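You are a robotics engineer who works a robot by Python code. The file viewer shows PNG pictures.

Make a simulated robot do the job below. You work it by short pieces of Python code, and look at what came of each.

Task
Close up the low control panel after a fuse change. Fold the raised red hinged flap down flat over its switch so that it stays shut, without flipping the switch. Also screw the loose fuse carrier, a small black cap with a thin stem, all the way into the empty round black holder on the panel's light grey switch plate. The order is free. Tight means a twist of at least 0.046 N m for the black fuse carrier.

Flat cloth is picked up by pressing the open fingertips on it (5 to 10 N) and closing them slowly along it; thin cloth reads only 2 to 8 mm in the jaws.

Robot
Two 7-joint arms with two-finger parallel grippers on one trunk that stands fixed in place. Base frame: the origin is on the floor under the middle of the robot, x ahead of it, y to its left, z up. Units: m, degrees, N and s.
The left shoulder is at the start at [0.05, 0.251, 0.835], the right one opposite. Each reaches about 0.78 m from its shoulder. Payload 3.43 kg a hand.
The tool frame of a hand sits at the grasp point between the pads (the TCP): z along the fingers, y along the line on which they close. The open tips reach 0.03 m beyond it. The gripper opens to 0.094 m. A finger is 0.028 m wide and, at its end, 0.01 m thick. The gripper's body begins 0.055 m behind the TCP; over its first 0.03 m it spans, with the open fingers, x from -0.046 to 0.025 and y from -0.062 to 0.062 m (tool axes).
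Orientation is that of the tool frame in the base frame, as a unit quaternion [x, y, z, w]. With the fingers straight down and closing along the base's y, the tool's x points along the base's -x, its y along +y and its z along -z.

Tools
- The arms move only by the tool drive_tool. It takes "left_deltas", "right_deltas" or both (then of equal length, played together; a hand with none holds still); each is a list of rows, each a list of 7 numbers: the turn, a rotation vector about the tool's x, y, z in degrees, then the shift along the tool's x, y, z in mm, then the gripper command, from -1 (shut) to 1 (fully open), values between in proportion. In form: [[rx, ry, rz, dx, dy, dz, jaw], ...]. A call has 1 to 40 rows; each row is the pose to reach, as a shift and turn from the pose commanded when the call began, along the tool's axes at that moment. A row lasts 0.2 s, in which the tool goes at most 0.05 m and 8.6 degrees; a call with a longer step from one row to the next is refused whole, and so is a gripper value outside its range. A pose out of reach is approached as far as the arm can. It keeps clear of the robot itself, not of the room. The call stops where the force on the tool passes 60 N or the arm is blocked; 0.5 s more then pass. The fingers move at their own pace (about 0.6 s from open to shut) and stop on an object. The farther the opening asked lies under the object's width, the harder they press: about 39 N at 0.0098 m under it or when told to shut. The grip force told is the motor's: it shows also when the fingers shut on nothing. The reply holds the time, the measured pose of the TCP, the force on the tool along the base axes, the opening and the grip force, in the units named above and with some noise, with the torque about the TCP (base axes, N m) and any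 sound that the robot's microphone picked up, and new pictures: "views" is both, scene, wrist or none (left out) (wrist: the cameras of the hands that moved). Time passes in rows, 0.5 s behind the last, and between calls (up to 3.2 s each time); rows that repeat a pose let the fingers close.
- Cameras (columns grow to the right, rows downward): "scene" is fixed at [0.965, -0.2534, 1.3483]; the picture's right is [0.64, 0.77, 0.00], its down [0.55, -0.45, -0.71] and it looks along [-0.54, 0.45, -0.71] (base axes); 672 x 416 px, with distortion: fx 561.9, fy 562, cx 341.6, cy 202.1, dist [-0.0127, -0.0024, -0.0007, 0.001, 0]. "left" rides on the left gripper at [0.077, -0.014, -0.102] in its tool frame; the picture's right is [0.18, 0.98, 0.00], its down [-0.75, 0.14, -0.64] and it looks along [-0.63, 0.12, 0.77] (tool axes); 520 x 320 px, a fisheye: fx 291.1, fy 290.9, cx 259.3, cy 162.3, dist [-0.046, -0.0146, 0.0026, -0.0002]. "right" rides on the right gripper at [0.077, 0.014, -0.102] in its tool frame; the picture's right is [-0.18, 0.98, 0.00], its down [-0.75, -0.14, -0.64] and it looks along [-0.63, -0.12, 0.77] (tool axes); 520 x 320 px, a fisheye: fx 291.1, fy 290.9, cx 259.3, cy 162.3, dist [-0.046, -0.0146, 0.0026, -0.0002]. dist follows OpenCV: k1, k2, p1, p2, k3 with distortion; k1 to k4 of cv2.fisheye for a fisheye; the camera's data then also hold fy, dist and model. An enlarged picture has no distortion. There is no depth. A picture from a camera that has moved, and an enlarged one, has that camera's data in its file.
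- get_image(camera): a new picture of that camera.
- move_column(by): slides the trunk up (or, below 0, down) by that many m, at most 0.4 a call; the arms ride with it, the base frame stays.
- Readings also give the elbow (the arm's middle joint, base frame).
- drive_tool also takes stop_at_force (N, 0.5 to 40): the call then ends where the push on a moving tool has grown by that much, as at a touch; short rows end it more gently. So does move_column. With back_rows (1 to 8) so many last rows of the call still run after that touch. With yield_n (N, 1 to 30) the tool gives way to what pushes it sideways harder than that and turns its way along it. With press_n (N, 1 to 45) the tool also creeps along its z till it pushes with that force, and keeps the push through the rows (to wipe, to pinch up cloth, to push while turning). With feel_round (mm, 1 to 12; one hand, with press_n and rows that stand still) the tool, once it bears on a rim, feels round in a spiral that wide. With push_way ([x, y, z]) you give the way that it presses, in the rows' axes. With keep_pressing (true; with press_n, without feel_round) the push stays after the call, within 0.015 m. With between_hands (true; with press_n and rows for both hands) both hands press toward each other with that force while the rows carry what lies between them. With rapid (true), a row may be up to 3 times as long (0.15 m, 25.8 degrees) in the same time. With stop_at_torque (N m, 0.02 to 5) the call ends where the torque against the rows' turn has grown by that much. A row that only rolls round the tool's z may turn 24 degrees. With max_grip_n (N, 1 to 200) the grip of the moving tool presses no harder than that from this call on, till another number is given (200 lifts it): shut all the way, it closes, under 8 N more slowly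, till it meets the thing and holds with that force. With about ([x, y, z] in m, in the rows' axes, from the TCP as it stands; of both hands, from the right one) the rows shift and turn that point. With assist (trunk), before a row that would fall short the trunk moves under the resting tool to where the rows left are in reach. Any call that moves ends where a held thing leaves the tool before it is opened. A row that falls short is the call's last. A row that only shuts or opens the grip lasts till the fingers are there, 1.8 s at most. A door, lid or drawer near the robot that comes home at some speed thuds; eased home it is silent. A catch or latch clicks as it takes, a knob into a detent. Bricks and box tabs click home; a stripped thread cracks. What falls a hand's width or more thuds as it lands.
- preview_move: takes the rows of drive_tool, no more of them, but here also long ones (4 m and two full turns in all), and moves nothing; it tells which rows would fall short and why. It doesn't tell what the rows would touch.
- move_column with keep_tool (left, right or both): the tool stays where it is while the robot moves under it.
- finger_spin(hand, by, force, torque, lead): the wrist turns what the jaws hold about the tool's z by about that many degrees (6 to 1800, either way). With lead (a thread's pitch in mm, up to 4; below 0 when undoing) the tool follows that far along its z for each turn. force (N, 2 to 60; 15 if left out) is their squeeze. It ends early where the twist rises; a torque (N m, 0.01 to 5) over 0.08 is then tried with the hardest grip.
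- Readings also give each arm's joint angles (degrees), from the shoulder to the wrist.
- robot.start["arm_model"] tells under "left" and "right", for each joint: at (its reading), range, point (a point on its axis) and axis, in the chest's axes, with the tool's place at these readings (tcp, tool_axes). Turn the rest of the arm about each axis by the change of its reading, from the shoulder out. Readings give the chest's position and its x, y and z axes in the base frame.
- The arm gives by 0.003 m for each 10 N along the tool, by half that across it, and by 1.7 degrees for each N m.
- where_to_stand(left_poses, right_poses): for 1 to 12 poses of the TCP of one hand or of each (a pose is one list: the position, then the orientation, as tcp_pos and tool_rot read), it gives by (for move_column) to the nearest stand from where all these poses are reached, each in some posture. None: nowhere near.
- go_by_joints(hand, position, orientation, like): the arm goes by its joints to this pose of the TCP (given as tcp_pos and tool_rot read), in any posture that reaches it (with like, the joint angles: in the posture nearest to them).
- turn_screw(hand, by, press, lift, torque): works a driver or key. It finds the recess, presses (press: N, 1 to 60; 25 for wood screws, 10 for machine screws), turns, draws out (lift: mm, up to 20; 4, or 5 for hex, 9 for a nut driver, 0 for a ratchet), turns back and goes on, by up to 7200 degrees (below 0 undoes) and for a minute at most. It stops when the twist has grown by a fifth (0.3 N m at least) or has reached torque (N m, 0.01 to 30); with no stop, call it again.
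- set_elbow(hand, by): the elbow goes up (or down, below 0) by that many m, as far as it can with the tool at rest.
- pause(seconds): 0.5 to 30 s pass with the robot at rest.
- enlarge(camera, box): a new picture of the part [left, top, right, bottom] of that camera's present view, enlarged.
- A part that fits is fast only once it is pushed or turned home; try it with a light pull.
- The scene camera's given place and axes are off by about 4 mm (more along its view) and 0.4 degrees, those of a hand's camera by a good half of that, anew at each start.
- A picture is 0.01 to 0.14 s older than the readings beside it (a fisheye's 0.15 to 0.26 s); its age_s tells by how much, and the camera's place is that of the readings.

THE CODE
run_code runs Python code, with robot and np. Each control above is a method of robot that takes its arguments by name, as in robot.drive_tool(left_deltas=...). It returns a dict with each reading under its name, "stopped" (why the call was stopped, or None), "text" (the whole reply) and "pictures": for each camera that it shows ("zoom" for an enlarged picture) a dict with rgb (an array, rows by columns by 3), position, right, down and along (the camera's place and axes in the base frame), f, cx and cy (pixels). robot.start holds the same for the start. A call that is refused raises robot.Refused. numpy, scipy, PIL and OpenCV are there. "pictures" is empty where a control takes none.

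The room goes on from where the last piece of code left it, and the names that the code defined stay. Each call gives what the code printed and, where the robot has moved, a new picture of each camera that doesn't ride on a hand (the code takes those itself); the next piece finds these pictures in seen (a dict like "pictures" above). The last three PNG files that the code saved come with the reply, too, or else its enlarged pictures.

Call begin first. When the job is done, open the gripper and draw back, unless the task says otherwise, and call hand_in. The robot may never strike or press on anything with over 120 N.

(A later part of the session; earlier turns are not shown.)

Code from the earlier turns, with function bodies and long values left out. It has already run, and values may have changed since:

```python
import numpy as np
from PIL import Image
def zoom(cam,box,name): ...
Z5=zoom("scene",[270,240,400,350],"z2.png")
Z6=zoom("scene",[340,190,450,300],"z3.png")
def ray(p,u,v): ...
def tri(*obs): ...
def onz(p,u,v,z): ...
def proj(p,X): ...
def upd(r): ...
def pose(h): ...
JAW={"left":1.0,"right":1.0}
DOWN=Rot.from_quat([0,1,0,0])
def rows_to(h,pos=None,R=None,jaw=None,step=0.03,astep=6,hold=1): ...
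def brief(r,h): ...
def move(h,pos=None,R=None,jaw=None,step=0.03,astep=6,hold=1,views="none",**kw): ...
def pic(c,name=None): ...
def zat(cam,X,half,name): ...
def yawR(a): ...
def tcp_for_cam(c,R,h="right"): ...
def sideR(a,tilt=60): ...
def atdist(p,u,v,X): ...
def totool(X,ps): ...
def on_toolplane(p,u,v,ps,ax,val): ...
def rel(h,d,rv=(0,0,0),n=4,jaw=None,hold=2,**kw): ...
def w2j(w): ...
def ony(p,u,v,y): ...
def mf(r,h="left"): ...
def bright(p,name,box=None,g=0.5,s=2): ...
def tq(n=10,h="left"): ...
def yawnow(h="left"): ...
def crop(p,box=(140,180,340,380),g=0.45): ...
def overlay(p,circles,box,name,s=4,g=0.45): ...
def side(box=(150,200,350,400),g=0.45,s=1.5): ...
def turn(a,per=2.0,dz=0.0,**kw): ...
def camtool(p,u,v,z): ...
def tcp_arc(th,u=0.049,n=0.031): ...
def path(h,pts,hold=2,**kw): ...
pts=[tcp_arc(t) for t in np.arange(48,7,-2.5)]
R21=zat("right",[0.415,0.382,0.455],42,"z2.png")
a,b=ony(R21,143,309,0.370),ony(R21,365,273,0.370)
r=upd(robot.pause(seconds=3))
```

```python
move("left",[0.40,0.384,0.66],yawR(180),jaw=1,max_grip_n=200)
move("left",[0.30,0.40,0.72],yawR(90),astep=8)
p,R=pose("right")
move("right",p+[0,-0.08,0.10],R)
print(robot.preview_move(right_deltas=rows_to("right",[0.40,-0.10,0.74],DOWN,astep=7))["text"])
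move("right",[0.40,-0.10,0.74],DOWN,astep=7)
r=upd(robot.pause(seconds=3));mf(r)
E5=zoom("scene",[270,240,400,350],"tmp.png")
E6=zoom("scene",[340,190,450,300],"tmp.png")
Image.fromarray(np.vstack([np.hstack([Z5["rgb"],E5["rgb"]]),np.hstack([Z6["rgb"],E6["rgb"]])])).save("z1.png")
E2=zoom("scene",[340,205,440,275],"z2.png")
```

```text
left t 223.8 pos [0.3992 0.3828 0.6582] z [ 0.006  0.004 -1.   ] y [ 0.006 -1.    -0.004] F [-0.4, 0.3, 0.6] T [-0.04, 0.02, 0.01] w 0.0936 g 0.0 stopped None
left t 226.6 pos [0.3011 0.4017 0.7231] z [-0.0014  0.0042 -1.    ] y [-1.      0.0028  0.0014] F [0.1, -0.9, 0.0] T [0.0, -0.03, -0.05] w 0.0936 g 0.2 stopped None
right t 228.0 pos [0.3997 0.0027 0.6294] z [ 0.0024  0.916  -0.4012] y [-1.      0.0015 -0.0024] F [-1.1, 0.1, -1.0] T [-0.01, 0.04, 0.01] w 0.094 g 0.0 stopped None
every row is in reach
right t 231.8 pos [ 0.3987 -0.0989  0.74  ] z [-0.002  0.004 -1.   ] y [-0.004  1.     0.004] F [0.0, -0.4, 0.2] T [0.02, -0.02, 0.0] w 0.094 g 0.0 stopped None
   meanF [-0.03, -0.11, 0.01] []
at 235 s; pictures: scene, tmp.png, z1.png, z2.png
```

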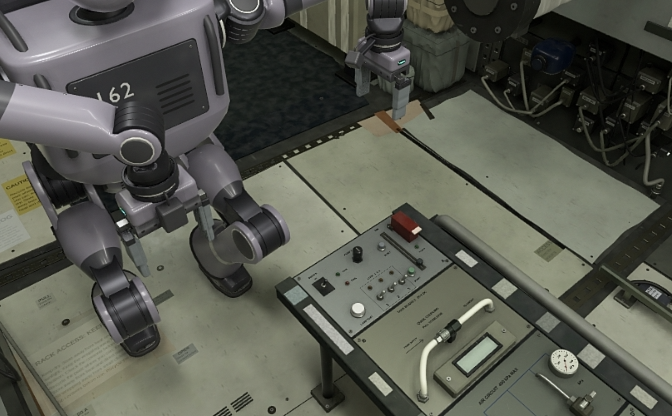

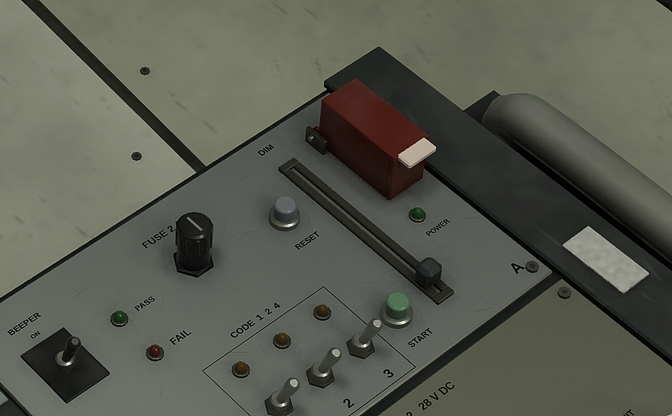

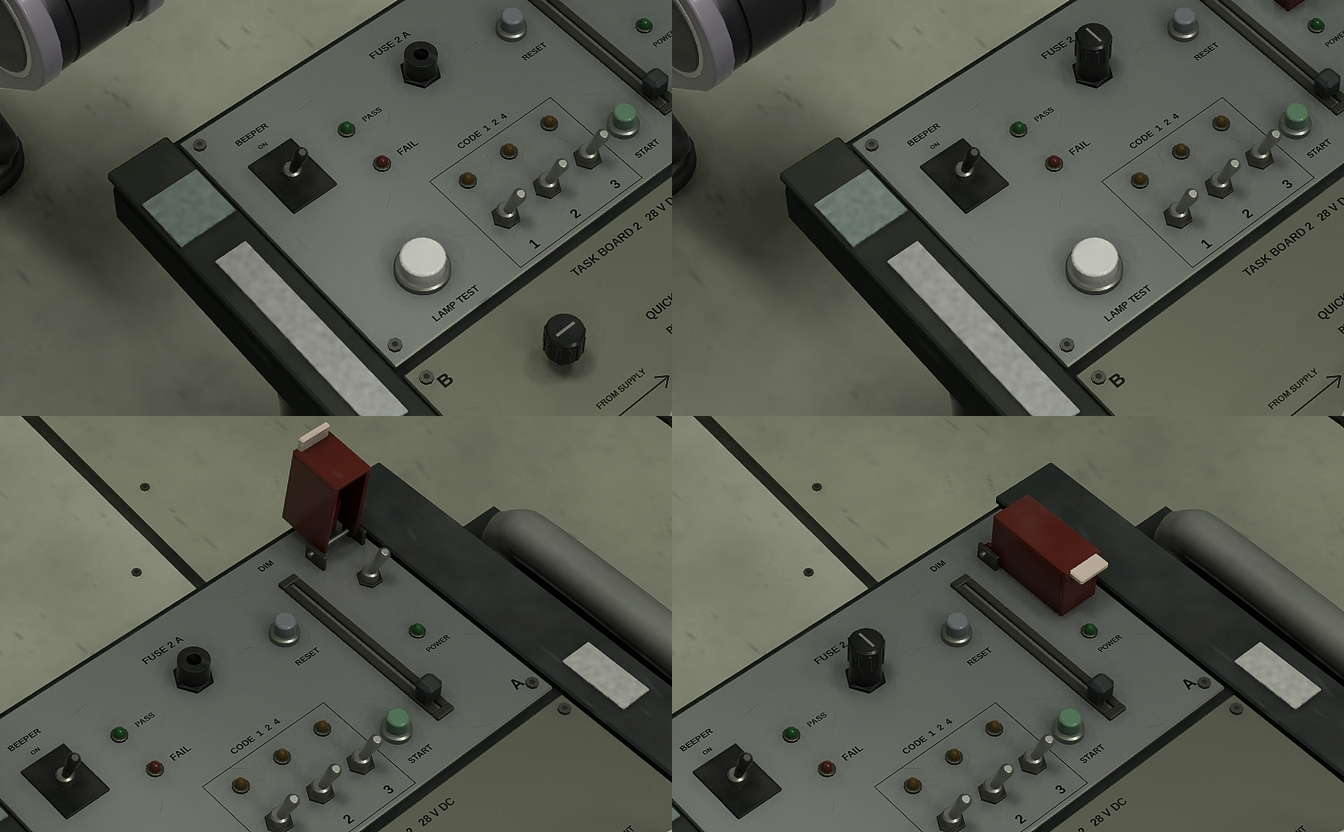

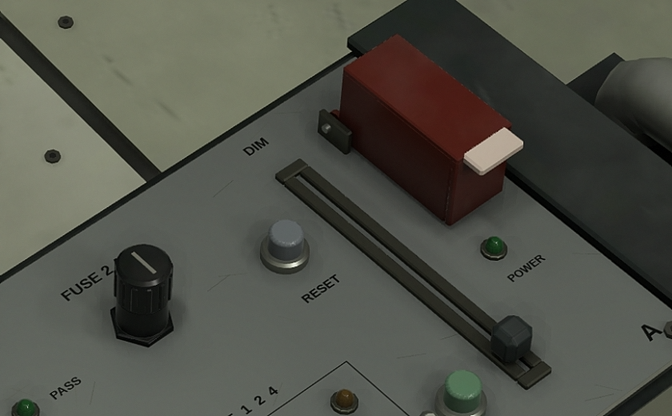

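Request:
hand_in()

```text
Handed in.
```

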